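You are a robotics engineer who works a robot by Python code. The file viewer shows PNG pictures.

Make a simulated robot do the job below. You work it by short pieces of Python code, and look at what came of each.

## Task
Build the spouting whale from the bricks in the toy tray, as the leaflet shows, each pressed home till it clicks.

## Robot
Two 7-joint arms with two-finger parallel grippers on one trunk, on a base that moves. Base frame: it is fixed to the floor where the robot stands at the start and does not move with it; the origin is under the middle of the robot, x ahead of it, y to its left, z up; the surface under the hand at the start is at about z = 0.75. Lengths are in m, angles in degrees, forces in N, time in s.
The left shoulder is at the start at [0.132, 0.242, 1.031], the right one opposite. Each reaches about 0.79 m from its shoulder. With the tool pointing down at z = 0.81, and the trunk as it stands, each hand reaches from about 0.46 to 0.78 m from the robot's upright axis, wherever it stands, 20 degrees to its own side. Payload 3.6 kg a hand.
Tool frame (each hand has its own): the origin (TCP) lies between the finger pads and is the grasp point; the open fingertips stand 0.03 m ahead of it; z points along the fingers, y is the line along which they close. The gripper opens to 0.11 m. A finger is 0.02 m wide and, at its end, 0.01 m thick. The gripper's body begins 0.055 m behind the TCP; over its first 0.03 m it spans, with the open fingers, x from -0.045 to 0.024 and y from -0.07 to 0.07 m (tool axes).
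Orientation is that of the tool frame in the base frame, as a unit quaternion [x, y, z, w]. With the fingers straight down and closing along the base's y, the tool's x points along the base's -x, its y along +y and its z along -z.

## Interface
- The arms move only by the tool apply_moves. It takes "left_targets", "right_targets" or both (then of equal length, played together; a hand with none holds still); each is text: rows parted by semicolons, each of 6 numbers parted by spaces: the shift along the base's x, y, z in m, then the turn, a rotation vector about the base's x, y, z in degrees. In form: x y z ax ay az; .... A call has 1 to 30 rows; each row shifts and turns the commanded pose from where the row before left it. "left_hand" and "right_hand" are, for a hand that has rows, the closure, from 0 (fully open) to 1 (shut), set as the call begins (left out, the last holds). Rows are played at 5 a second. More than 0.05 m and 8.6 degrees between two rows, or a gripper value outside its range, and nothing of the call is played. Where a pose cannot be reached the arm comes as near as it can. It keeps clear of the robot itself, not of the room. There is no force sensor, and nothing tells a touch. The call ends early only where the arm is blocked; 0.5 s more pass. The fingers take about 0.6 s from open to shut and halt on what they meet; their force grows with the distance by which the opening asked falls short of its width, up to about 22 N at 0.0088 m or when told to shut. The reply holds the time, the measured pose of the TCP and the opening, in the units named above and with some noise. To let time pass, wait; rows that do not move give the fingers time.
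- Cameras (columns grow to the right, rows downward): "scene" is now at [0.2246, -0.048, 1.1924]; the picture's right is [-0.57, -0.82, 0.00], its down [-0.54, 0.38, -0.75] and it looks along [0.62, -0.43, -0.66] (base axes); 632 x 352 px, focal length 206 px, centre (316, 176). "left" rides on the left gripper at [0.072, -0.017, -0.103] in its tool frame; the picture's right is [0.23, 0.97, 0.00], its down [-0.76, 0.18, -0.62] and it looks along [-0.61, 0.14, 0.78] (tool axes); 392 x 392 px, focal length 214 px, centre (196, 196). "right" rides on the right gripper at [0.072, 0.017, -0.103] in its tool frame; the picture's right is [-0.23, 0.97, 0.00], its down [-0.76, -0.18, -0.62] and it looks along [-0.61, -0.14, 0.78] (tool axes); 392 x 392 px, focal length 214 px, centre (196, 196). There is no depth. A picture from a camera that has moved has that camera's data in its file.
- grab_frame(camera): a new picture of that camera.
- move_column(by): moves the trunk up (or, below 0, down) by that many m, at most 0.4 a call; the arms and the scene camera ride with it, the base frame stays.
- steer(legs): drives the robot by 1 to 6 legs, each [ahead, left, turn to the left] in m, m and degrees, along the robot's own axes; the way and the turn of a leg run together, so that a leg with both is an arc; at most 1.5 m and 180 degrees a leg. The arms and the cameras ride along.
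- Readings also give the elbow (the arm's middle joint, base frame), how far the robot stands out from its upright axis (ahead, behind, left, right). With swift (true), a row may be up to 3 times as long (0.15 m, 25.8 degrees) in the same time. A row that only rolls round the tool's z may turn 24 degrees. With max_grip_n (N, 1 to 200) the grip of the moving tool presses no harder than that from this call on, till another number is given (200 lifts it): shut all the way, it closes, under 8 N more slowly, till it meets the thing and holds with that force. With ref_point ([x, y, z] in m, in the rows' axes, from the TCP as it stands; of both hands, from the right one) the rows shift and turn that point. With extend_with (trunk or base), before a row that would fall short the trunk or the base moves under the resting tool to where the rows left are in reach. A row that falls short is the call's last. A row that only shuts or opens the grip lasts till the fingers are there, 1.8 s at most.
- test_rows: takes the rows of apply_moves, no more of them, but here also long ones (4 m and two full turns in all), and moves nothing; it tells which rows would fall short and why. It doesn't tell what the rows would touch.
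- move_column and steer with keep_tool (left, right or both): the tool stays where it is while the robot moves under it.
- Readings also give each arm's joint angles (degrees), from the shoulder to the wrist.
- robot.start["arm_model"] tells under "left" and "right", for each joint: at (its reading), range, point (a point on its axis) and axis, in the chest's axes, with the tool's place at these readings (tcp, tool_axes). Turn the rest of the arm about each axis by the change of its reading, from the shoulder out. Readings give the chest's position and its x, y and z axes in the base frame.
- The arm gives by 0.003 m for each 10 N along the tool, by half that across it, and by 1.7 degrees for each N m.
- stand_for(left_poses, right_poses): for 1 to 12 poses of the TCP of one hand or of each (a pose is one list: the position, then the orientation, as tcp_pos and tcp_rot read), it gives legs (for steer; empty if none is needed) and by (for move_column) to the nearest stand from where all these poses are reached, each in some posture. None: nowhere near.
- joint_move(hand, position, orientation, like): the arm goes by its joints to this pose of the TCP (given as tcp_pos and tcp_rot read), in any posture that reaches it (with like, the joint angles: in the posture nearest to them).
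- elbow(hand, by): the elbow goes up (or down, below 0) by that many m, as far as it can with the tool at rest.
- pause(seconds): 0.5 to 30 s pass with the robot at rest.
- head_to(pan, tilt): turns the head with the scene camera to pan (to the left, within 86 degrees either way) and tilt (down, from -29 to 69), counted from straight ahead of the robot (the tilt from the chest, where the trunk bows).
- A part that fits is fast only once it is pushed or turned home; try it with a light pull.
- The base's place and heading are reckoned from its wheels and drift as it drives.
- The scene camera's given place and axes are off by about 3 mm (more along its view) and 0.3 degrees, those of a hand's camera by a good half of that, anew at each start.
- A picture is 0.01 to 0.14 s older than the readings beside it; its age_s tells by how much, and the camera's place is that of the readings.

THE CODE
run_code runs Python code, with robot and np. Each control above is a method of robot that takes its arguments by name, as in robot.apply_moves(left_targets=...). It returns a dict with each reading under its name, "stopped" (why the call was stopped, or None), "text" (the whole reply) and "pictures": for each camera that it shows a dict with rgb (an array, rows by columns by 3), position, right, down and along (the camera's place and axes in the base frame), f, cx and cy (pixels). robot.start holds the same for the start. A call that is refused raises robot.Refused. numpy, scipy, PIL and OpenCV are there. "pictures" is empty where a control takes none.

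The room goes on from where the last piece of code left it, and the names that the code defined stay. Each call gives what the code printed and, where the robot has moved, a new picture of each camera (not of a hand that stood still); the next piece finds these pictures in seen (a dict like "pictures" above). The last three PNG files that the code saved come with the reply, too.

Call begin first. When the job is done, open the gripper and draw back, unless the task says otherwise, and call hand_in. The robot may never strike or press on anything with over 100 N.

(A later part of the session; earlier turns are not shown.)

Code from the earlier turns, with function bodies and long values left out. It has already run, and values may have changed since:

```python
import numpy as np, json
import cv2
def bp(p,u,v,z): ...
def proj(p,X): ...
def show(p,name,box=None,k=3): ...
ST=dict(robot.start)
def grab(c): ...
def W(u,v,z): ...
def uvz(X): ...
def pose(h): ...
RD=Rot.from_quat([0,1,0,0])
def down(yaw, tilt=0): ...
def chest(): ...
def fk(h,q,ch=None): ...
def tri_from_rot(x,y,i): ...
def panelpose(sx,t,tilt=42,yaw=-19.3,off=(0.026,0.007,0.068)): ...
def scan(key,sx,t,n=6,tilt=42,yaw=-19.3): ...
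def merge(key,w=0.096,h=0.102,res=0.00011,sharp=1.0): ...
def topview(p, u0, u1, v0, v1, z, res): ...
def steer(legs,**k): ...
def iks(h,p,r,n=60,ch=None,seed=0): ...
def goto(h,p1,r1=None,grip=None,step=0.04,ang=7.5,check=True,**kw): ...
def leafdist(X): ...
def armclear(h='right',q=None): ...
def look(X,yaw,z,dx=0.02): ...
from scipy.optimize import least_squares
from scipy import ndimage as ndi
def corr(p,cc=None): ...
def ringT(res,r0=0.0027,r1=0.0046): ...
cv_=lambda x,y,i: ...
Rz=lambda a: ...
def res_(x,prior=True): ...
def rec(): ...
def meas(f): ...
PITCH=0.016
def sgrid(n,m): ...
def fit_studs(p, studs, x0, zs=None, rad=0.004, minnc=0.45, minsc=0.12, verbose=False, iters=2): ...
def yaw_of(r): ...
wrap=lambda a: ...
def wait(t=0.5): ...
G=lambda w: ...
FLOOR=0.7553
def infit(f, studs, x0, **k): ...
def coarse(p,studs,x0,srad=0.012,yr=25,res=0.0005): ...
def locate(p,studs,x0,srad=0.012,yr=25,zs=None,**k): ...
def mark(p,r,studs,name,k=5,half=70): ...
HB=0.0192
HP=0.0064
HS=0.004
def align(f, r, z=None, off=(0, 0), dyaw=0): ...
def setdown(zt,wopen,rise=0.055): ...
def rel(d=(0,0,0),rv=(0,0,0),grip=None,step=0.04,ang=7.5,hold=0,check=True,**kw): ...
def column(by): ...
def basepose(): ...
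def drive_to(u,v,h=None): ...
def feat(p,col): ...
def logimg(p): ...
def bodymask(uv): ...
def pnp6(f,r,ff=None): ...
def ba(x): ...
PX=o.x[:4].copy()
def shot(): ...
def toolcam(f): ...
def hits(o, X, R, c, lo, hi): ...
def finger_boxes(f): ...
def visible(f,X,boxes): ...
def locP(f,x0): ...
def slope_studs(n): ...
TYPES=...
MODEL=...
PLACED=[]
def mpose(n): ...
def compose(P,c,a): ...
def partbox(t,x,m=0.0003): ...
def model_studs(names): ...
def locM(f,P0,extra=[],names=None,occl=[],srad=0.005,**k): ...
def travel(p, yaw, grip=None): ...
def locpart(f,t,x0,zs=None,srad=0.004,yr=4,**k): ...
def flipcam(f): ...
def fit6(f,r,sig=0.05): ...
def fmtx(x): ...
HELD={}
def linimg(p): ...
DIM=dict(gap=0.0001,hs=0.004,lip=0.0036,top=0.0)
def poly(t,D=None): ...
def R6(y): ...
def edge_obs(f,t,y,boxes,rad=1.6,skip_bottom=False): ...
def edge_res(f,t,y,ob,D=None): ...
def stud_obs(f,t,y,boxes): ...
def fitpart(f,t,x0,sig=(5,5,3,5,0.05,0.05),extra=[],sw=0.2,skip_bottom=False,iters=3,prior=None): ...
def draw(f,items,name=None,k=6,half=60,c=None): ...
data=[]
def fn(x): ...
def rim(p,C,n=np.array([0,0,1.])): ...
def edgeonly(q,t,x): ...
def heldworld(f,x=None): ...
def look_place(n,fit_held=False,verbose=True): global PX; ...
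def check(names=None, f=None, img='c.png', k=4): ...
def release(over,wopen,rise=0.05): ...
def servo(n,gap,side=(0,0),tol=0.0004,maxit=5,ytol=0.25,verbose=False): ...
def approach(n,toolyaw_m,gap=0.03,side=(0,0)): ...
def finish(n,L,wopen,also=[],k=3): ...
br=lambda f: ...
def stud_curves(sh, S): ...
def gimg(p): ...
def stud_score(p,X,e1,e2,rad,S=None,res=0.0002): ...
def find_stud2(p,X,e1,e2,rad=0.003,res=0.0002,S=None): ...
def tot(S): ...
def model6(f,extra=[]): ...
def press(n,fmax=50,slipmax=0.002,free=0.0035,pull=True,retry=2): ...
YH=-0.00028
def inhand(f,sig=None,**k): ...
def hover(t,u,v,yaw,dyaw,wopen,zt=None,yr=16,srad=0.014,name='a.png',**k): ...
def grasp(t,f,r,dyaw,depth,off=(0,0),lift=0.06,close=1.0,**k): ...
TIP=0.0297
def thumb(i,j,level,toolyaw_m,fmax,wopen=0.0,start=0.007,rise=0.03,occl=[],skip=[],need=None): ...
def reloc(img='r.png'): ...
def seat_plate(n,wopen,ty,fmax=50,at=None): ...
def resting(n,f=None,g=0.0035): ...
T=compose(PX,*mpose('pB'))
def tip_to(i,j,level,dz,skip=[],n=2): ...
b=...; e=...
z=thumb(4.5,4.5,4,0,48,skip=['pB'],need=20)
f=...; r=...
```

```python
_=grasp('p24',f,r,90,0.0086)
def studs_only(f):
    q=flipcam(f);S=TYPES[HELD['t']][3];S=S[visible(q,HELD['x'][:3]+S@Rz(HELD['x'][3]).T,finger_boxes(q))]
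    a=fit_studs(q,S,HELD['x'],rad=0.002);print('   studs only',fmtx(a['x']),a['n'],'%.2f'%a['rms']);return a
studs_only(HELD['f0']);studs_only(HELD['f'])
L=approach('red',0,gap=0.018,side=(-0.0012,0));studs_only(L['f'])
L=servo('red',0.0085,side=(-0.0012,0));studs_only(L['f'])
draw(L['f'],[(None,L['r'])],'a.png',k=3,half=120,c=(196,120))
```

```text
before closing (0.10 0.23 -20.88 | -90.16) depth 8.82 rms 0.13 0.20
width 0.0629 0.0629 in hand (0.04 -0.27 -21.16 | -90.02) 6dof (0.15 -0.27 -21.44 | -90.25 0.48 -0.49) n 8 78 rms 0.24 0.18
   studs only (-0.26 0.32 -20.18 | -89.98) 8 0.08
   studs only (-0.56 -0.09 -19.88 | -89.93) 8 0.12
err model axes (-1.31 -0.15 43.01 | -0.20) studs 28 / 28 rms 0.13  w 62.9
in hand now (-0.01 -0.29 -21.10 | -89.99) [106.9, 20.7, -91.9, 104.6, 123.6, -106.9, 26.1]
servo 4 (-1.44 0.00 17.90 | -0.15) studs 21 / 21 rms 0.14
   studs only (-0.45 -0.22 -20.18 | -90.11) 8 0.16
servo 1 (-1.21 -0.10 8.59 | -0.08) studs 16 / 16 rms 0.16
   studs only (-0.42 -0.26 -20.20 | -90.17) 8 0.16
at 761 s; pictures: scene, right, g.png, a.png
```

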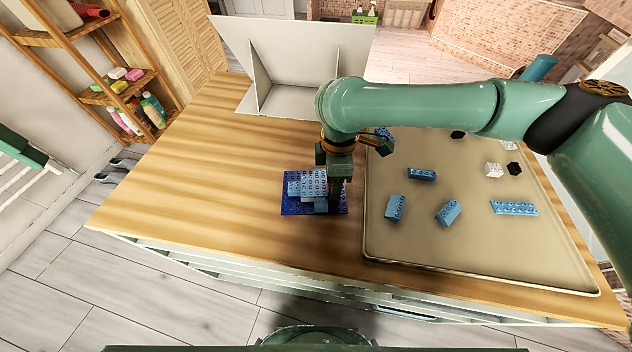

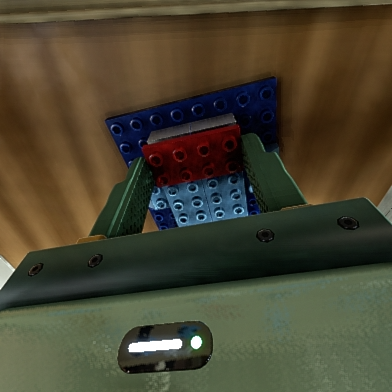

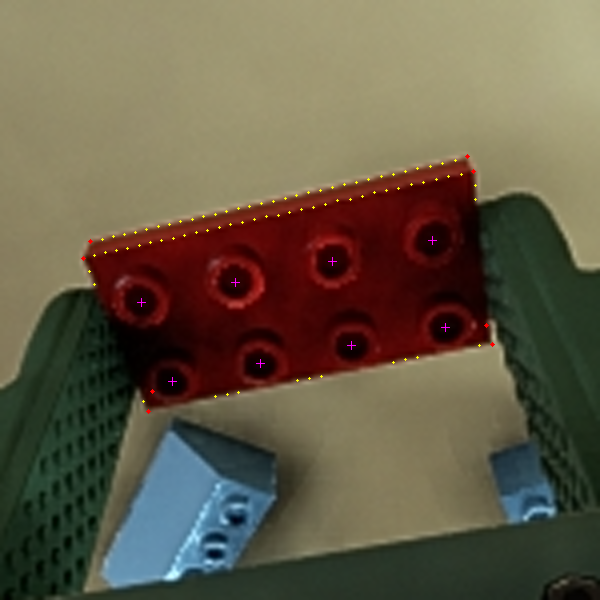

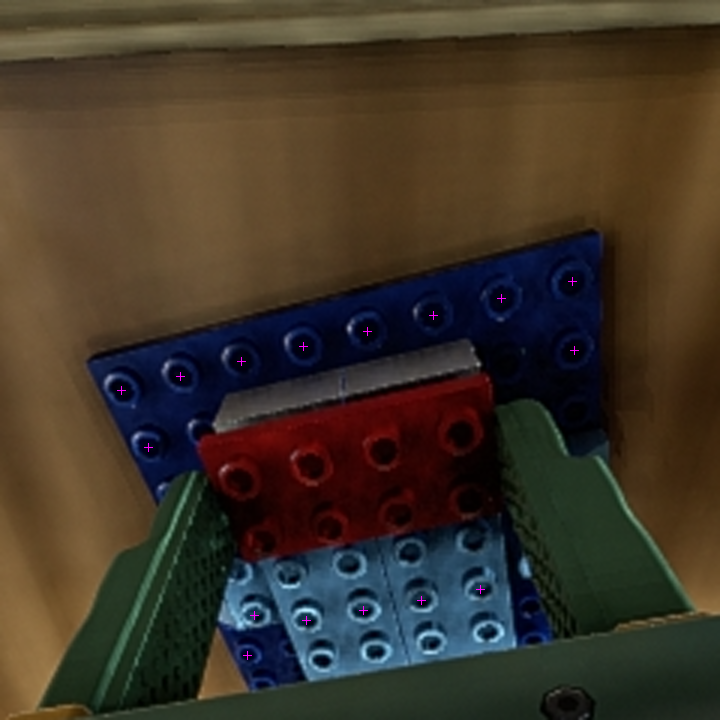

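```python
dat=[(q,'b24',fitpart(q,'b24',r['x'])) for q,r in data]+[(flipcam(ff),'p24',fitpart(flipcam(ff),'p24',HELD['x'])) for ff in(HELD['f0'],HELD['f'],L['f'])]+[(f,'p24',fitpart(f,'p24',r['x']))]
for sub in (dat[:6],dat[6:]):
    def fn(x):
        D=dict(DIM,gap=x[0],hs=x[1]);o=[]
        for i,(q,t,r) in enumerate(sub):
            y=np.r_[x[2+4*i:6+4*i],0,0];o+=[edge_res(q,t,y,r['ob'],D)/0.35,(proj(q,y[:3]+r['G']@R6(y).T)-r['UV']).ravel()/0.08]
        return np.concatenate(o)
    o=least_squares(fn,np.r_[1e-4,0.004,np.concatenate([r['x'] for q,t,r in sub])],x_scale=1e-3,loss='soft_l1');print('gap,hs',o.x[:2]*1000)
HELD['x']=np.array([-0.00042,YH,-0.0202,-np.pi/2])
L=look_place('red');rel(np.r_[-0.3*L['e'][:2],0.0058-L['e'][2]]);wait()
L=press('red',fmax=42,slipmax=0.001)
```

```text
gap,hs [0.1716 3.7387]
gap,hs [0.3684 4.3562]
err model axes (-1.64 -0.10 9.52 | -0.07) studs 16 / 16 rms 0.16  w 62.9
5.9/0N(-1.5,0.4) 4.6/-1N(0.2,0.1) 4.1/0N(-0.6,0.4) 3.2/1N(0.3,-0.1) 3.1/4N(0.3,-0.2) 3.1/7N(0.3,-0.2) 3.1/12N 2.9/17N 2.7/21N 2.6/26N 0.2/23N
clicked (0.24 -0.15 0.22 | 0.10) slip -0.06
at 771 s; pictures: scene, right
```

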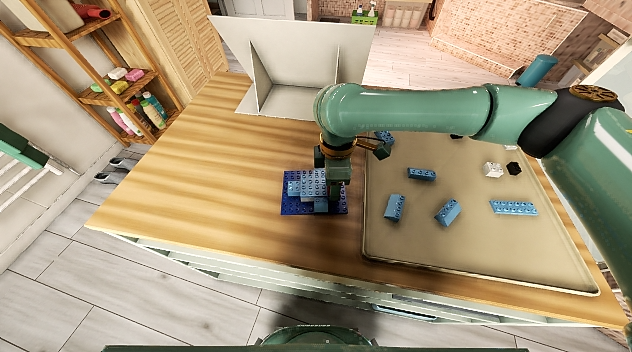

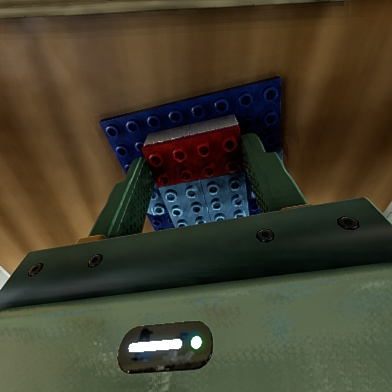

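```python
DIM.update(gap=0.00027,hs=0.0041)
release(L['over']-0.0004,0.074,rise=0.03);PLACED.append('red');HELD.clear()
thumb(1.5,3.5,4,0,30,skip=['red'],need=20)
rel([0,0,0.03],grip=0);wait();check(['red'],k=3)
T,A,pts,_=fk('right',ST['right_joint angles']);print('shoulder',uvz(pts[1]),np.linalg.norm(pts[3]-pts[1]),np.linalg.norm(pts[5]-pts[3]))
S_=grab('scene');print('edge',uvz(bp(S_,86,227,0.75)),uvz(bp(S_,340,278,0.75)),'base',uvz(basepose()[0]))
ps=[list(W(u,v,0.795))+list(down(y).as_quat()) for u,v,y in[(0.635,0.033,160),(0.612,-0.056,170),(0.93,-0.42,-98)]]
print(robot.stand_for(right_poses=ps)['text'])
show(S_,'a.png',(60,150,460,352),3)
```

```text
thumb (1.5, 3.5) 7.1/0N 5.5/-1N 4.1/-2N 3.4/-1N 2.2/-1N 0.7/-2N 0.4/2N 0.4/6N 0.4/10N 0.3/15N 0.2/20N 0.2/25N | lateral [-0.2 -0.2] studs 17
red height over seat 1.64 free fit (-1.99 0.11 3.33 | 0.19 -6.67 -0.89) studs 8 edges 62 ref 52
plate (739.94 -704.06 761.32 | -97.72)
shoulder [ 1.2428 -0.1132  1.0511] 0.31335648565223934 0.2894807902351496
edge [ 1.1117 -0.9053  0.75  ] [ 1.1183 -0.3325  0.75  ] base [ 1.4035 -0.3299  0.    ]
legs: [[0.0, -0.15, 0.0], [0.0, 0.0, 30.0]]
by: -0.1
at 795 s; pictures: scene, right, c.png, a.png
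```

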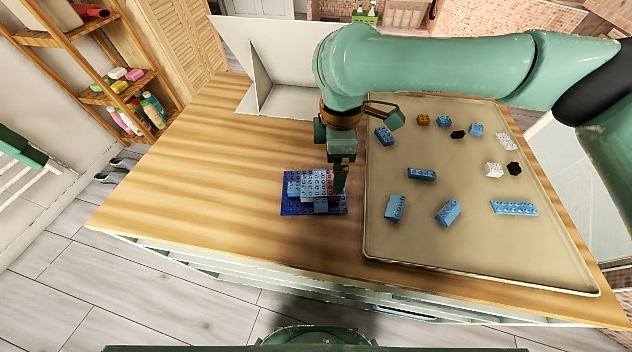

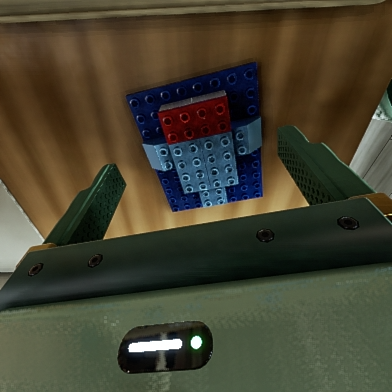

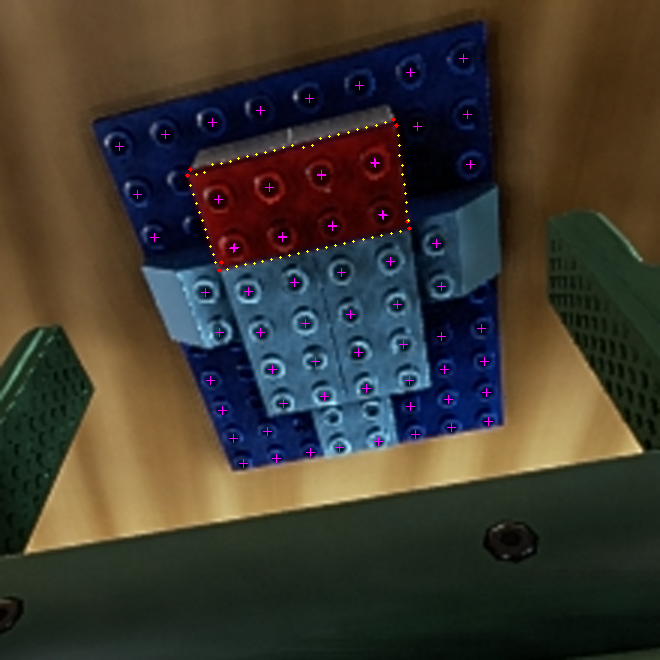

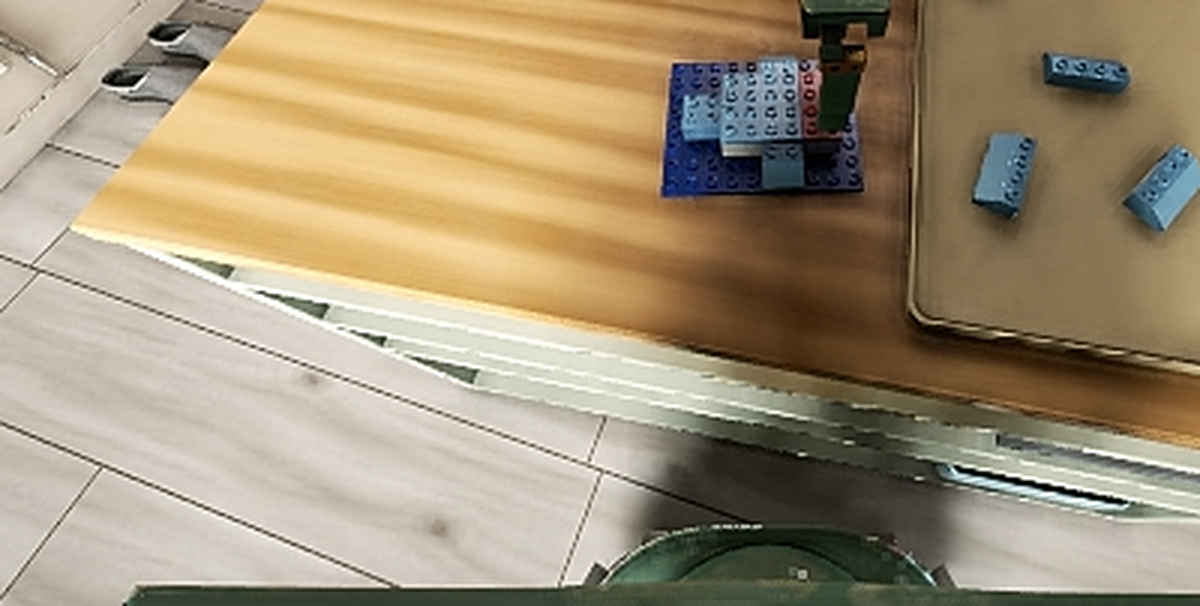

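```python
def heights(f,names=None):
    # height of each part over its seat, from its studs only, against a 6-DOF fit of all the others
    S,own=model_studs(PLACED);r=locM(f,PX);out={}
    nm=np.array([own[np.argmin(np.linalg.norm(S-g,axis=1))] for g in r['G']])
    for n in (names or PLACED):
        m=nm==n
        if m.sum()==0: continue
        fn=lambda y:(proj(f,y[:3]+(r['G']+np.outer(m,[0,0,y[6]]))@R6(y).T)-r['UV']).ravel()/0.15
        o=least_squares(fn,np.r_[r['x'],0,0,0],x_scale=1e-3,loss='soft_l1');sd=np.sqrt(np.linalg.inv(o.jac.T@o.jac)[6,6])
        out[n]='%.2f±%.2f(%d)'%(o.x[6]*1000,sd*1000,m.sum())
    print(out);return out
heights(shot())
print('leg foot',uvz(bp(S_,60+475/3,150+385/3,0)),'base front',uvz(bp(S_,60+760/3,150+524/3,0.25)))
b=uvz(basepose()[0]);drive_to(1.395,-0.265,180.7)
T,A,pts,_=fk('right',ST['right_joint angles']);print('shoulder',uvz(pts[1]),'tcp',uvz(T))
reloc();heights(shot())
S_=grab('scene');show(S_,'a.png',(60,150,560,352),3)
```

```text
{'t1': '-0.25±0.22(2)', 'f2': '0.06±0.25(2)', 'f1': '-0.41±0.25(2)', 'pA': '-0.15±0.13(8)', 'pB': '0.11±0.15(8)', 'red': '0.29±0.20(8)'}
leg foot [ 1.1044 -0.9035  0.    ] base front [ 1.2093 -0.3745  0.25  ]
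[1.226, -0.7147, -179.5] [0.555, 0.309, 0.517, 0.376]
uv [ 1.3933 -0.2693  0.    ]
shoulder [ 1.199 -0.08   1.052] tcp [ 0.9276 -0.3929  0.8808]
model moved by (-0.56 -1.06 -0.05 | 0.17) studs 53 / 56 rms 0.18 [111.6, 11.5, -94.2, 95.8, 127.0, -104.2, 35.1]
{'t1': '-0.20±0.19(4)', 'f2': '0.06±0.48(2)', 'f1': '-0.63±0.29(2)', 'pA': '-0.26±0.18(8)', 'pB': '-0.26±0.21(8)', 'red': '0.88±0.37(7)'}
at 798 s; pictures: scene, right, left, r.png, a.png
```

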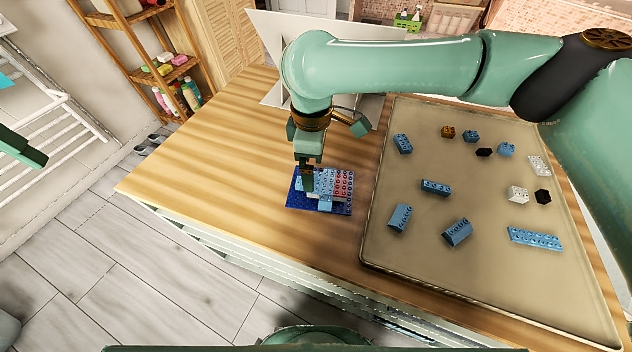

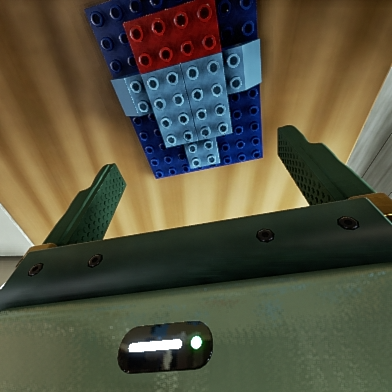

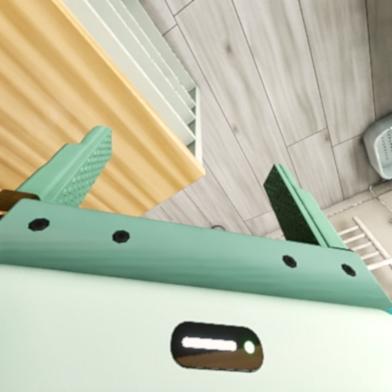

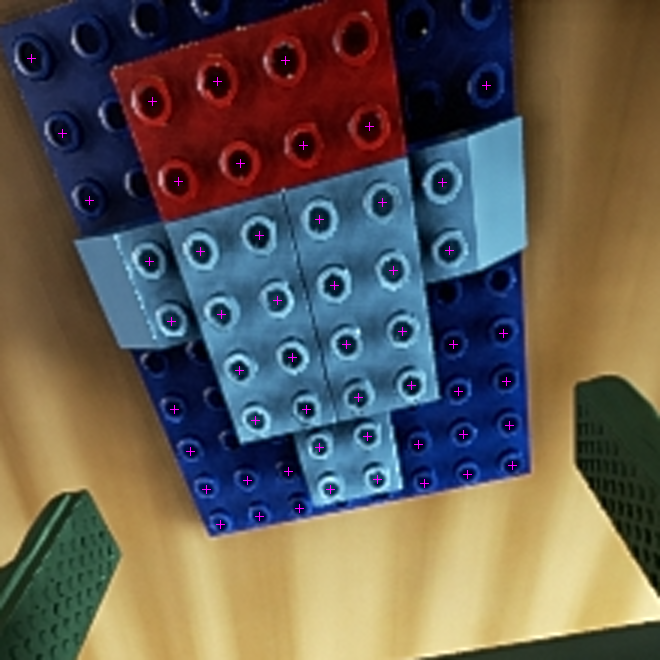

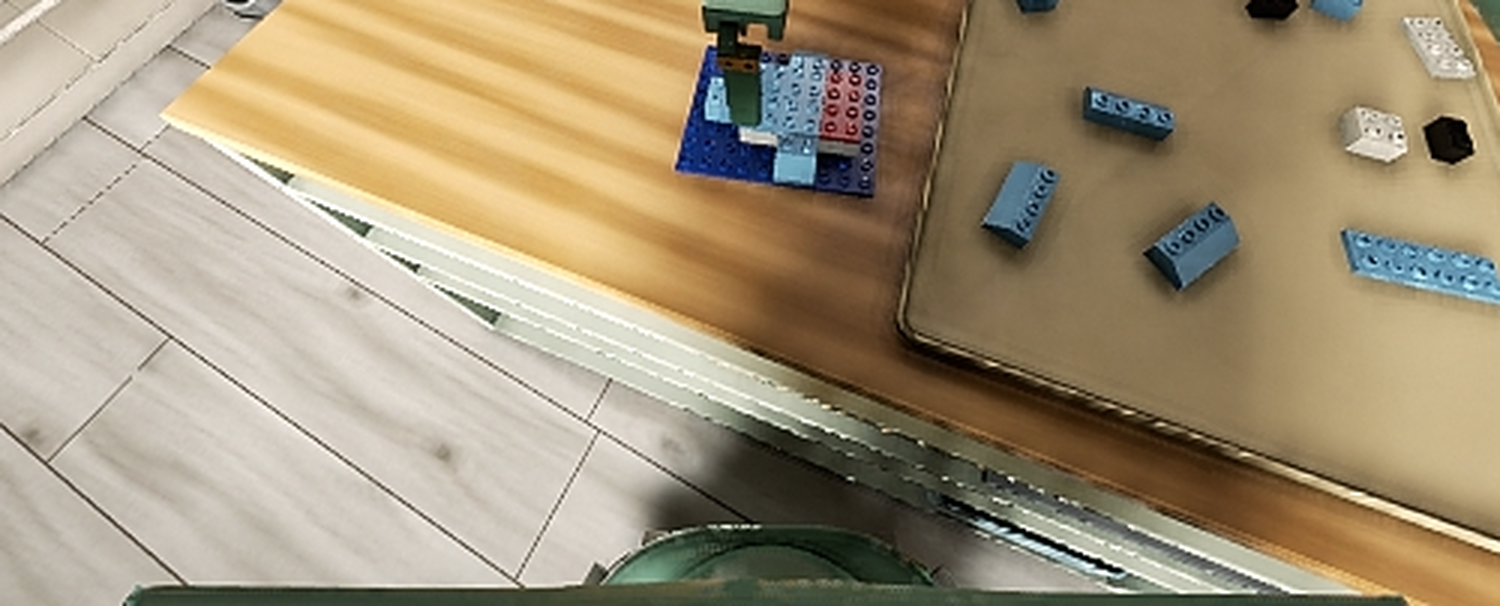

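```python
rel([0,0,0.06]);column(-0.05)
T,A,pts,_=fk('right',ST['right_joint angles']);print('shoulder',uvz(pts[1]),'tcp',uvz(T),'left',uvz(pose('left')[0]))
f,r=hover('b22',0.615,-0.055,171,0,0.046,zt=0.835,yr=20,srad=0.014);print(armclear())
```

```text
[1.1041, -0.7129, 1.0083] [-0.9368, -0.008, -0.3498] [-0.12, 0.644] [0.564, 0.309, 0.506, 0.332]
shoulder [ 1.1788 -0.0868  1.0018] tcp [ 0.9353 -0.438   0.8801] left [ 1.1993 -0.7822  0.9697]
b22 uvz [ 0.61   -0.0571  0.7796] yaw 174.6 n 4 44 rms 0.27 0.16 sc 0.57 [123.7, 46.9, -112.8, 52.9, 137.1, -102.8, 45.1]
0.27269249138849727
at 805 s; pictures: scene, right, left, a.png
```

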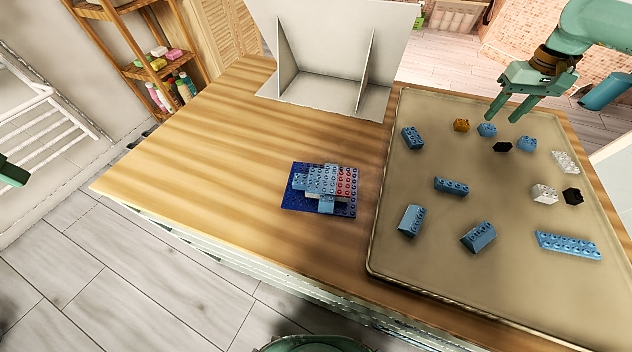

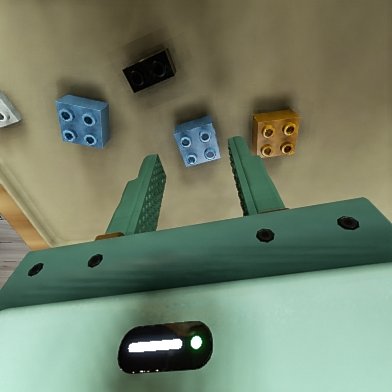

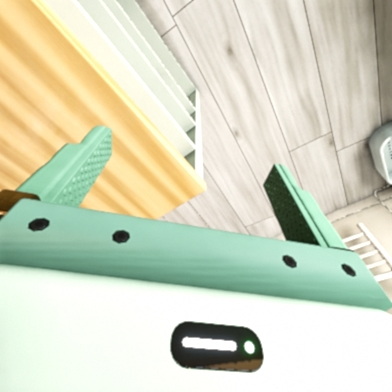

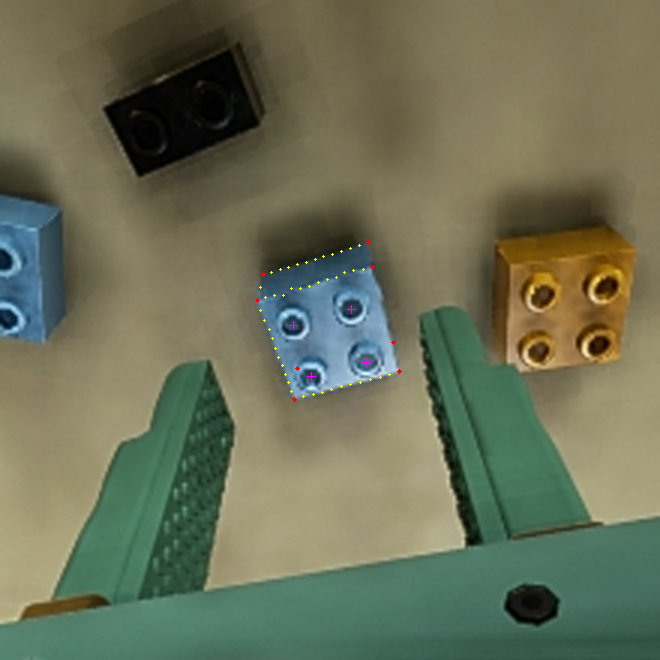

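```python
_=grasp('b22',f,r,0,0.0152)
studs_only(HELD['f0']);studs_only(HELD['f'])
L=approach('mid',0,gap=0.02);studs_only(L['f'])
L=servo('mid',0.0065)
draw(L['f'],[(None,L['r'])],'a.png',k=3,half=120,c=(196,120))
```

```text
before closing (-0.42 -0.06 -14.66 | 0.05) depth 15.04 rms 0.15 0.24
width 0.0304 0.0304 in hand (-0.20 -0.29 -14.42 | -0.01) 6dof (0.08 -0.37 -14.82 | -0.15 -0.04 1.00) n 4 39 rms 0.20 0.27
   studs only (-0.76 -0.05 -14.02 | -0.03) 4 0.08
   studs only (-0.59 -0.20 -13.67 | -0.36) 4 0.16
err model axes (1.07 0.12 32.05 | -0.04) studs 28 / 28 rms 0.20  w 30.4
in hand now (-0.08 -0.25 -14.52 | -0.01) [126.2, 17.9, -99.0, 106.1, 133.5, -98.1, 34.2]
servo 1 (0.32 0.15 20.13 | -0.06) studs 26 / 27 rms 0.16
   studs only (0.37 -0.34 -15.26 | -0.21) 4 0.09
servo 1 (0.01 -0.10 6.52 | -0.10) studs 26 / 26 rms 0.19
at 819 s; pictures: scene, right, g.png, a.png
```

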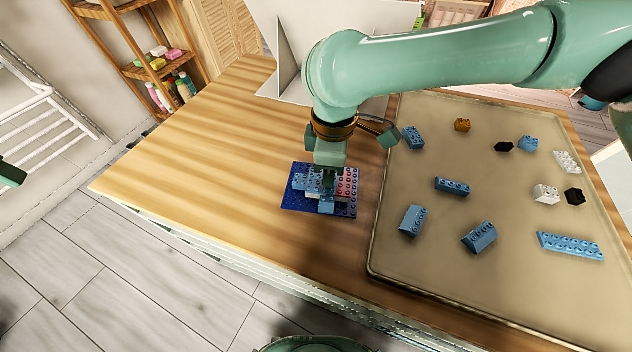

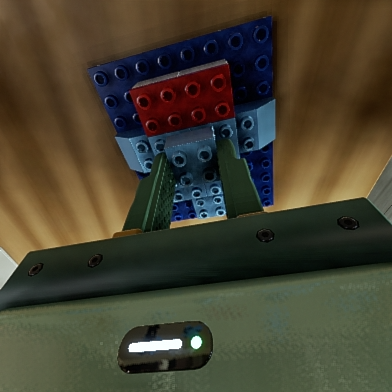

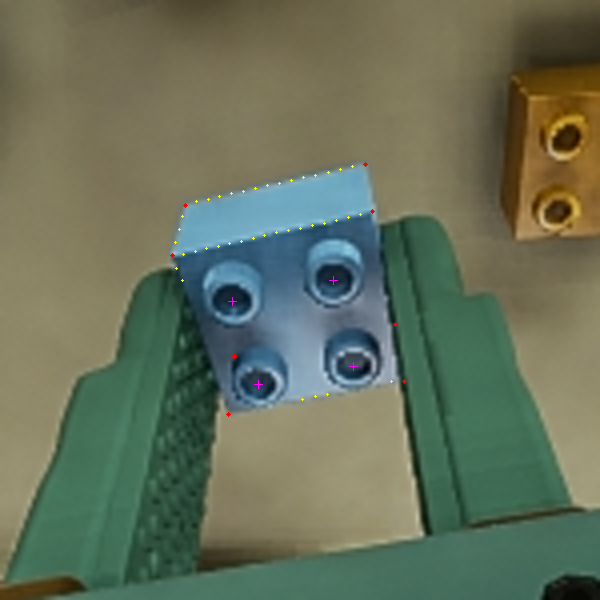

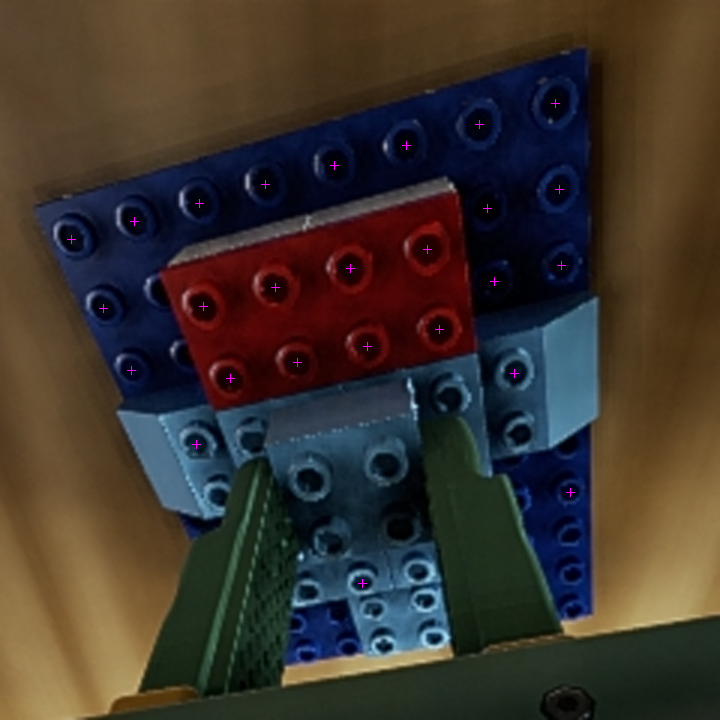

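```python
def press(n,fmax=50,slipmax=0.002,free=0.0035,pull=True,retry=2):
    t=HELD['t'];x1=HELD['x']
    def look():
        L=look_place(n,verbose=False);q=flipcam(L['f'])
        G_,UV=stud_obs(q,t,np.r_[x1,0,0],finger_boxes(q))
        if len(G_) and t!='b12':
            fn=lambda z:(proj(q,x1[:3]+[0,0,z[0]]+G_@Rz(x1[3]).T)-UV).ravel()
            L['dz']=least_squares(fn,[0.],x_scale=1e-3,loss='soft_l1',f_scale=0.3).x[0]
        else: L['dz']=np.nan
        return L
    L=look();dz0=L['dz'];cg=L['e'][2];log=[];top=None;ok=False;stuck=False;prev=9
    for i in range(32):
        F=(L['e'][2]-cg)/0.0003;slip=np.nan_to_num(L['dz']-dz0);gap=L['e'][2]+slip
        log.append('%.1f/%.0fN'%(gap*1000,F)+('(%.1f,%.1f)'%tuple(L['em'][:2]*1000) if F<9 else ''))
        if F>3 and top is None: top=gap
        if top is not None and top-gap>0.0021 and gap<0.0012: ok=True
        if F>8 and gap>0.0039: stuck=True
        if (ok and F>7 and prev-gap<0.0003) or (F>fmax and not(ok and F<fmax+6)) or slip>slipmax or stuck: break
        dz=0.001 if F<5 else 0.0015;prev=gap
        d=np.zeros(3)
        if pull and F<2 and gap>free and np.linalg.norm(L['e'][:2])>0.0004: d[:2]=-0.5*L['e'][:2]
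        d[2]=-dz;rel(d);cg-=dz;wait();L=look()
    print(' '.join(log));print('clicked' if ok else 'ON STUD TOPS' if stuck else 'NO CLICK SEEN',fmtx(L['em']),'slip %.2f'%(slip*1000))
    L['over']=max(0,L['e'][2]-cg);L['ok']=ok;L['stuck']=stuck
    if stuck and retry:
        e=L['e'];rel([0,0,L['over']+0.0003],step=0.003);wait();rel(np.r_[-0.7*e[:2],0]);wait()
        return press(n,fmax,slipmax,free,pull,retry-1)
    return L
def finish(n,L,wopen,ty=0,at=None,touch=True,need=14,k=3):
    release(L['over']-0.0004,wopen,rise=0.035);PLACED.append(n);HELD.clear()
    t,i,j,lv,a=MODEL[n];i,j=at or (i,j)
    if touch: z=thumb(i,j,lv+TYPES[t][2],ty,need+14,skip=[n],need=need)
    rel([0,0,0.02],grip=0,hold=2);wait();f=shot();heights(f,[n]);r=locM(f,PX)
    draw(f,[(None,r)],'c.png',k=k,half=110,c=proj(f,PX[:3]+[0,0,0.02]))
L=press('mid',fmax=32)
if L['ok']:
    finish('mid',L,0.042)
    f,r=hover('b22',0.632,0.033,148,0,0.046,zt=0.835,yr=20,srad=0.012)
```

```text
6.5/0N(0.0,-0.1) 5.0/-2N(-0.8,0.3) 3.9/-2N(-0.6,-0.1) 3.8/1N(-0.5,0.2) 2.9/1N(0.5,-0.1) 2.8/4N(0.5,-0.1) 2.7/7N(0.5,-0.1) 2.5/12N 0.9/11N -0.4/12N -0.3/17N
clicked (0.37 -0.13 -0.43 | -0.05) slip 0.09
thumb (3.5, 3.5) 6.5/0N 5.9/2N 4.2/0N 3.6/2N 2.1/1N 0.6/0N 0.0/2N -0.0/6N -0.0/11N -0.1/16N | lateral [-0.7  0.3] studs 35
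{'mid': '-0.07±0.23(4)'}
b22 uvz [0.6307 0.0343 0.7779] yaw 145.7 n 4 46 rms 0.12 0.31 sc 0.72 [126.9, 56.5, -116.7, 54.7, 136.7, -102.4, 59.7]
at 857 s; pictures: scene, right, c.png, a.png
```

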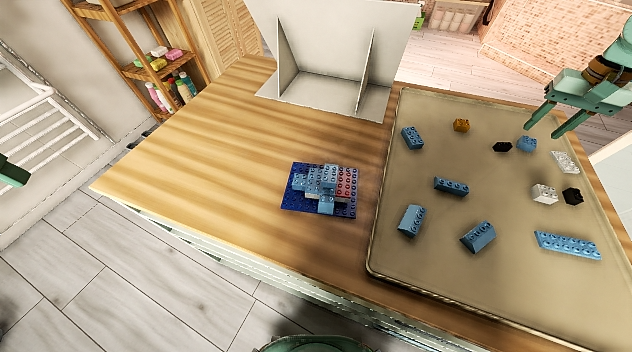

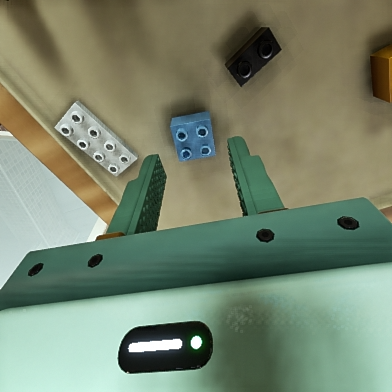

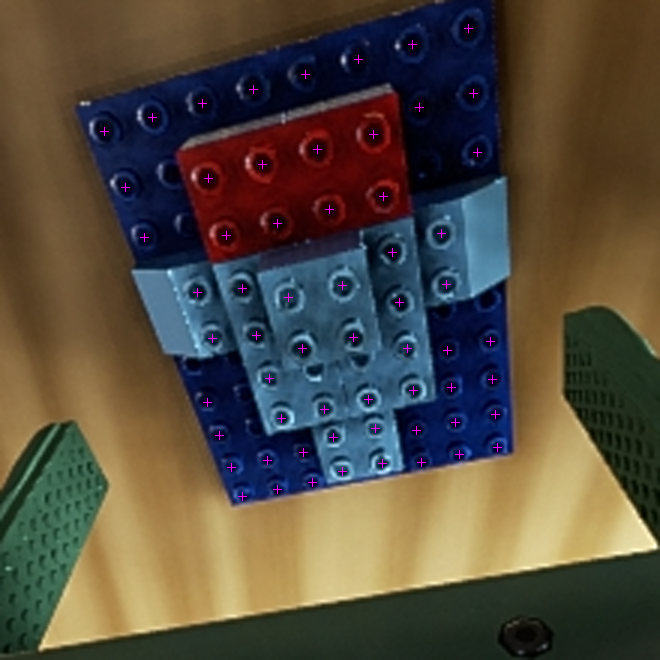

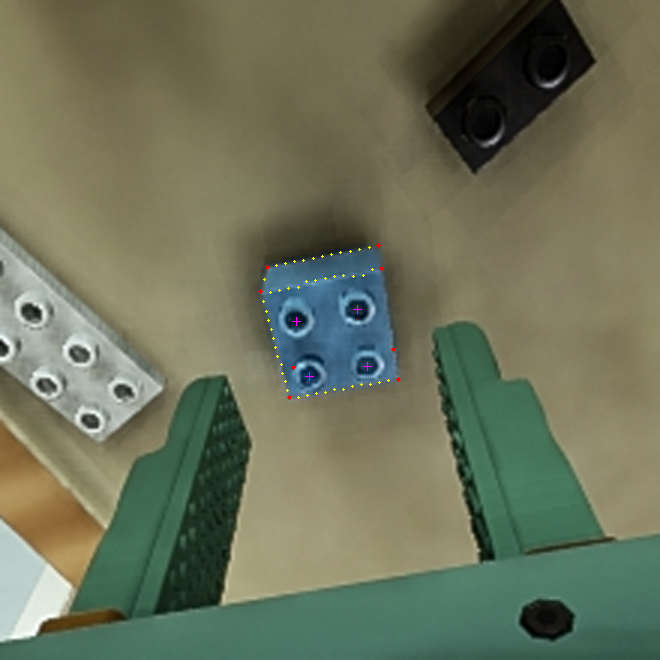

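```python
XB=np.array([-0.0003,0,0.0002,0])
def heldworld(f,x=None):
    x=(HELD['x'] if x is None else x)+XB
    Rf=f['R']*RD.inv();return np.r_[f['p']+Rf.apply(x[:3]),np.radians(yaw_of(f['R']))+x[3]]
_=grasp('b22',f,r,0,0.0152)
L=approach('t2',0,gap=0.02,side=(0.0014,0))
L=servo('t2',0.0085,side=(0.0012,0))
rel([0,0,0.0056-L['e'][2]]);wait();L=look_place('t2')
draw(L['f'],[(None,L['r'])],'a.png',k=3,half=120,c=(196,120))
if abs(L['e'][2]-0.0056)<0.0007: L=press('t2',fmax=32)
```

```text
before closing (-0.47 -0.74 -14.79 | -0.34) depth 14.91 rms 0.12 0.37
width 0.0308 0.0308 in hand (-0.45 -0.32 -14.55 | 0.01) 6dof (-0.27 -0.40 -14.79 | -0.08 -0.19 0.65) n 4 39 rms 0.17 0.19
err model axes (0.72 0.29 57.17 | -0.14) studs 36 / 36 rms 0.29  w 30.8
in hand now (-0.47 -0.27 -14.53 | 0.01) [125.2, 6.0, -95.5, 93.3, 137.1, -103.4, 36.6]
servo 1 (0.94 -0.36 20.22 | -0.18) studs 30 / 30 rms 0.17
servo 2 (1.28 0.05 8.52 | -0.20) studs 27 / 29 rms 0.39
err model axes (1.49 -0.36 5.94 | -0.17) studs 26 / 27 rms 0.34  w 30.8
6.0/0N(1.5,-0.4) 4.7/-1N(0.9,-0.6) 3.5/-2N(-0.2,-0.2) 3.4/1N(-0.2,-0.3) 2.9/3N(-0.2,-0.3) 2.9/6N(-0.2,-0.2) 2.8/11N 2.2/14N -0.4/10N -0.4/15N
clicked (-0.14 -0.10 -0.43 | -0.24) slip 0.00
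at 884 s; pictures: scene, right, g.png, a.png
```

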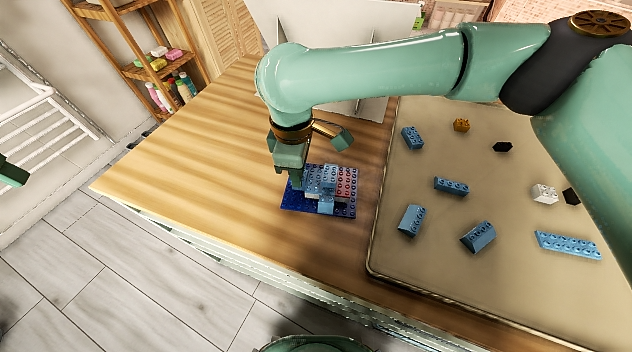

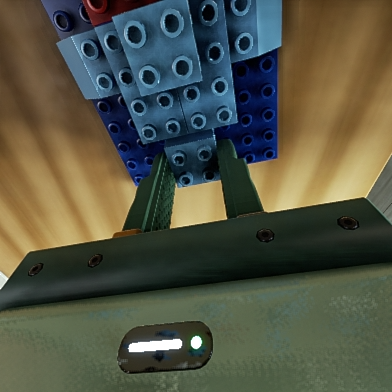

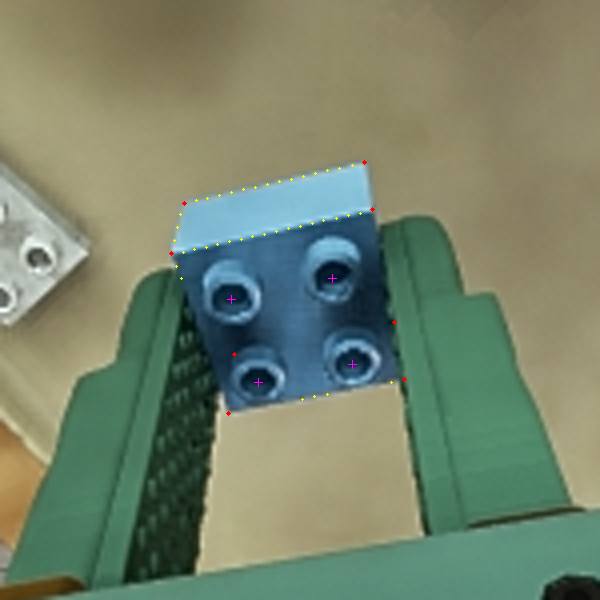

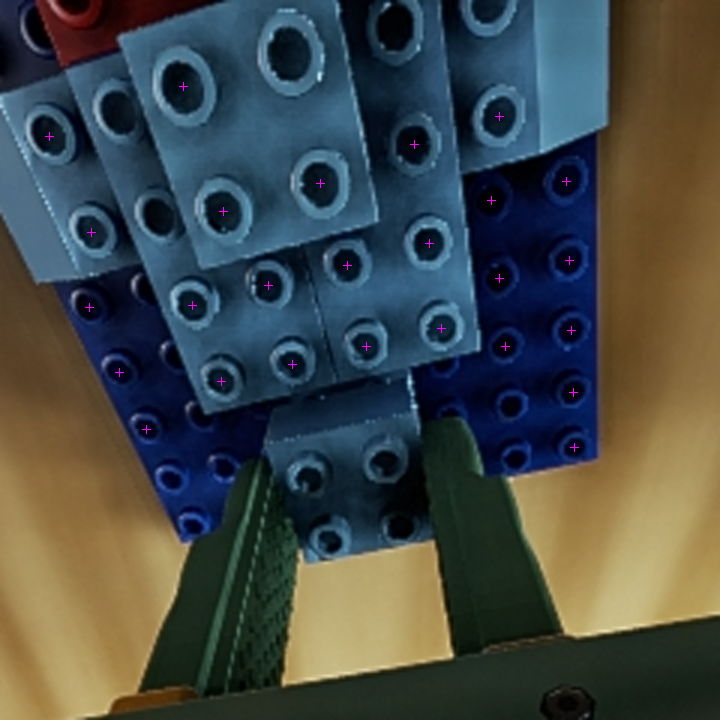

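```python
y,e,r6=model6(L['f'],[partbox('b22',heldworld(L['f']),0.001)]);print(fmtx(y),e,fmtx(r6['x']),r6['rms'])
finish('t2',L,0.042)
for k in range(3):
    f=shot();y,e,r6=model6(f);print(fmtx(y),round(e,2),fmtx(r6['x']),round(r6['rms'],2),np.degrees((f['R']*down(yaw_of(f['R'])).inv()).as_rotvec()).round(2))
    rel([0.006,0.006,0.003]);wait()
```

```text
(740.22 -706.58 761.76 | -97.65 0.10 0.37) 0.1059676514536874 (740.16 -706.71 761.62 | -97.61) 0.1969242271459068
thumb (7.5, 3.5) 7.0/0N 5.3/-2N 3.7/-3N 3.1/-1N 1.5/-2N 0.9/-0N 0.1/1N 0.1/5N 0.1/10N 0.1/15N | lateral [ 0.6 -0.1] studs 34
{'t2': '-0.72±0.23(4)'}
(740.36 -705.07 760.43 | -97.66 0.06 0.37) 0.14 (740.32 -705.18 760.09 | -97.65) 0.18 [0.09 0.02 0.  ]
(741.28 -706.31 760.17 | -97.71 0.09 0.37) 0.15 (741.20 -706.45 759.80 | -97.67) 0.19 [ 0.02 -0.05 -0.  ]
(740.86 -705.32 760.53 | -97.68 0.07 0.46) 0.15 (740.79 -705.46 760.21 | -97.66) 0.21 [ 0.13 -0.03 -0.  ]
at 909 s; pictures: scene, right, c.png
```

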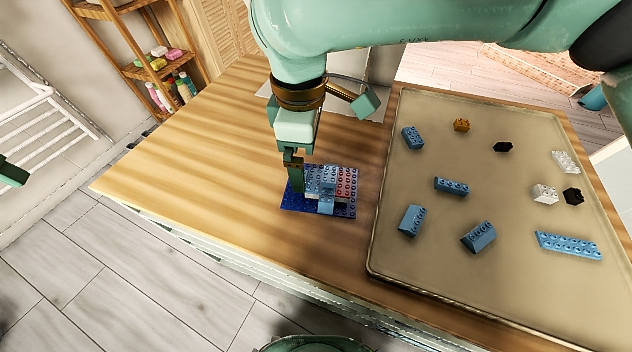

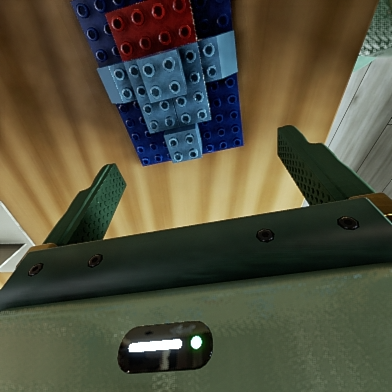

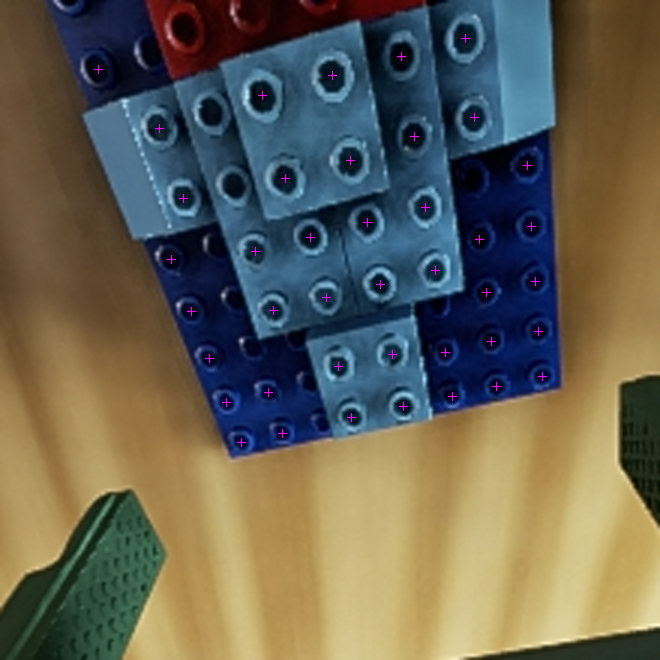

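```python
if 'locM0' not in globals(): locM0=locM
ANCHOR=np.zeros(3)
def locM(f,P0,**k):
    r=locM0(f,P0,**k)
    fn=lambda y:np.r_[(proj(f,y[:3]+r['G']@R6(y).T)-r['UV']).ravel()/0.15,y[4:]/np.radians(0.3)]
    o=least_squares(fn,np.r_[r['x'],0,0],x_scale=1e-3,loss='soft_l1');y=o.x
    r['y']=y;r['rms']=np.sqrt(np.mean(o.fun[:-2]**2))*0.15
    r['x']=np.r_[y[:3]+R6(y)@ANCHOR-Rz(y[3])@ANCHOR,y[3]];return r
def locblack(f,X,yaw):
    # silhouette search for a black 1x2
    dark=(f['rgb'].max(2)<62).astype(np.uint8);c=proj(f,X-[0,0,0.01])
    n,lab,st,cen=cv2.connectedComponentsWithStats(cv2.morphologyEx(dark,cv2.MORPH_CLOSE,np.ones((3,3))))
    k=min([i for i in range(1,n) if 200<st[i,4]<2500],key=lambda i:np.linalg.norm(cen[i]+.5-c))
    return np.r_[bp(f,*(cen[k]+.5),X[2]-0.0135)[:2],X[2],np.radians(yaw)]
def hover_black(u,v,yaw,dyaw,wopen):
    X=W(u,v,FLOOR+HB+HS);top=max(mpose(k_)[0][2] for k_ in PLACED)+PX[2];zs=max(0.87,top+0.06)
    if pose('right')[0][2]<zs: rel([0,0,zs-pose('right')[0][2]])
    travel(np.r_[X[:2],zs],yaw+dyaw,grip=G(wopen));travel(np.r_[X[:2],0.835],yaw+dyaw);wait()
    f=shot();x=locblack(f,X,yaw);best=None
    for dy in(-8,-4,0,4,8):
        r=fitpart(f,'b12',x+[0,0,0,np.radians(dy)],sig=(5,5,0.7,8,.05,.05),iters=5)
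        if best is None or r['ne']/(0.2+r['erms'])>best['ne']/(0.2+best['erms']): best=r
    r=best;print('black uvz',uvz(r['x'][:3]),'yaw %.1f'%np.degrees(r['x'][3]),r['n'],r['ne'],'rms %.2f %.2f'%(r['rms'],r['erms']))
    draw(f,[('b12',r)],'a.png',k=6,half=55);return f,r
f,r=hover_black(0.667,-0.026,81.7,90,0.046)
```

```text
black uvz [ 0.6704 -0.0226  0.7786] yaw 88.5 0 27 rms 0.00 0.40
at 914 s; pictures: scene, right, a.png
```

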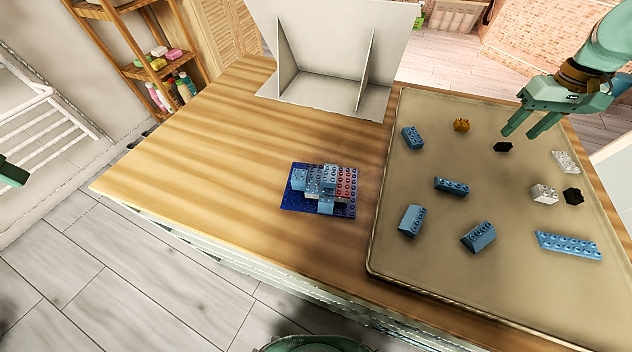

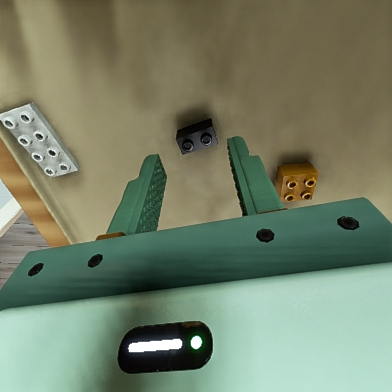

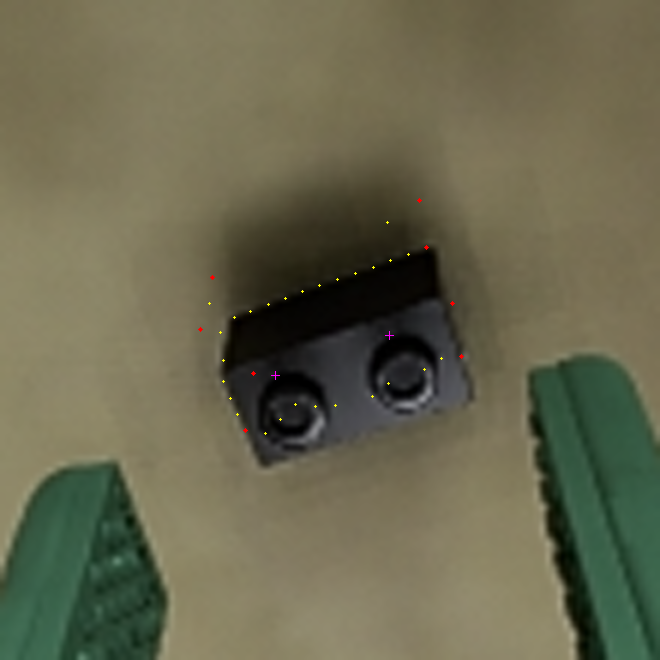

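```python
sc,x=coarse(f,sgrid(2,1),r['x'],0.012,12);print(sc,uvz(x[:3]),np.degrees(x[3]))
r=fitpart(f,'b12',x,sig=(5,5,0.7,8,.05,.05),iters=4);print(uvz(r['x'][:3]),np.degrees(r['x'][3]),r['n'],r['ne'],r['rms'],r['erms'])
draw(f,[('b12',r)],'a.png',k=6,half=55);
```

```text
0.1875311 [ 0.6688 -0.0242  0.7786] 86.50643000207106
[ 0.6684 -0.0237  0.7788] 79.823859203033 1 21 1.2396727222794093 0.516224631379062
at 914 s; pictures: a.png
```

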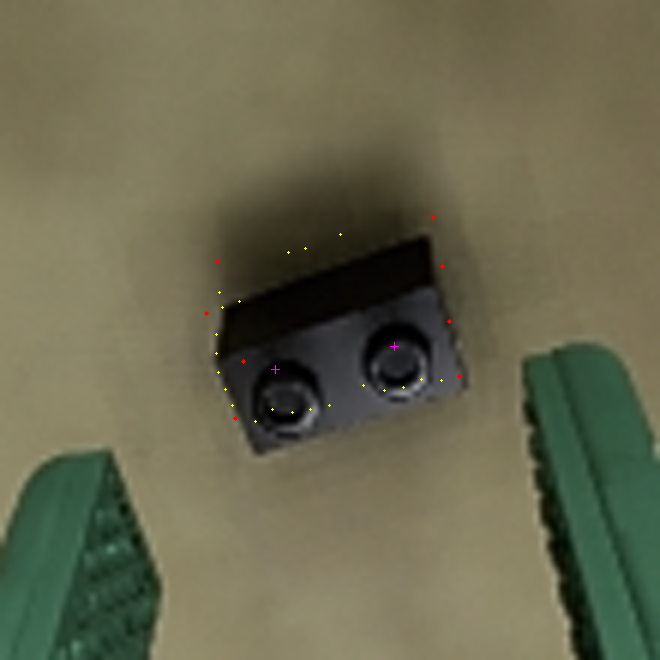

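```python
def edge_search(f,t,x0,srad=0.01,yr=12,ystep=2,step=0.0005):
    a=np.sqrt(f['rgb'].astype(np.float32).mean(2)+4);gx=ndi.gaussian_filter(a,0.8,order=(0,1));gy=ndi.gaussian_filter(a,0.8,order=(1,0))
    g=np.arange(-srad,srad+1e-9,step);D=np.stack(np.meshgrid(g,g,[0.]),-1).reshape(-1,3);best=(-1,)
    for dy in np.arange(-yr,yr+.01,ystep):
        yw=x0[3]+np.radians(dy);R=Rz(yw);o=(f['position']-x0[:3])@R;X=[];Nn=[]
        for p,q,n1,n2 in poly(t):
            vd=o-(p+q)/2;vd/=np.linalg.norm(vd)
            if max(vd@n1,vd@n2)<0.05: continue
            uv=proj(f,x0[:3]+np.array([p,q])@R.T);L_=np.linalg.norm(uv[1]-uv[0]);m=max(1,int(L_/2));tg=(uv[1]-uv[0])/L_
            for tt in (np.arange(m)+.5)/m: X.append(R@(p+(q-p)*tt));Nn.append([-tg[1],tg[0]])
        X=np.array(X)+x0[:3];Nn=np.array(Nn);ok=np.ones(len(X),bool)
        for b in finger_boxes(f): ok&=~hits(f['position'],X+(f['position']-X)*0.004,*b)
        X=X[ok];Nn=Nn[ok];uv=(proj(f,X[None]+D[:,None])-0.5).astype(np.float32)
        v=np.abs(cv2.remap(gx,uv[...,0],uv[...,1],1)*Nn[:,0]+cv2.remap(gy,uv[...,0],uv[...,1],1)*Nn[:,1]);sc=np.minimum(v,1.2).mean(1)
        k=sc.argmax()
        if sc[k]>best[0]: best=(sc[k],np.r_[x0[:3]+D[k],yw])
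    return best
sc,x=edge_search(f,'b12',r['x']);print(sc)
r=fitpart(f,'b12',x,sig=(5,5,0.7,8,.05,.05),iters=3);print(uvz(r['x'][:3]),np.degrees(r['x'][3]),r['n'],r['ne'],r['rms'],r['erms'])
draw(f,[('b12',r)],'a.png',k=6,half=55);
```

```text
0.8907403340862501
[ 0.6641 -0.0245  0.7785] 88.11099296883106 2 40 0.2644360841361352 0.2495453972692005
at 914 s; pictures: a.png
```

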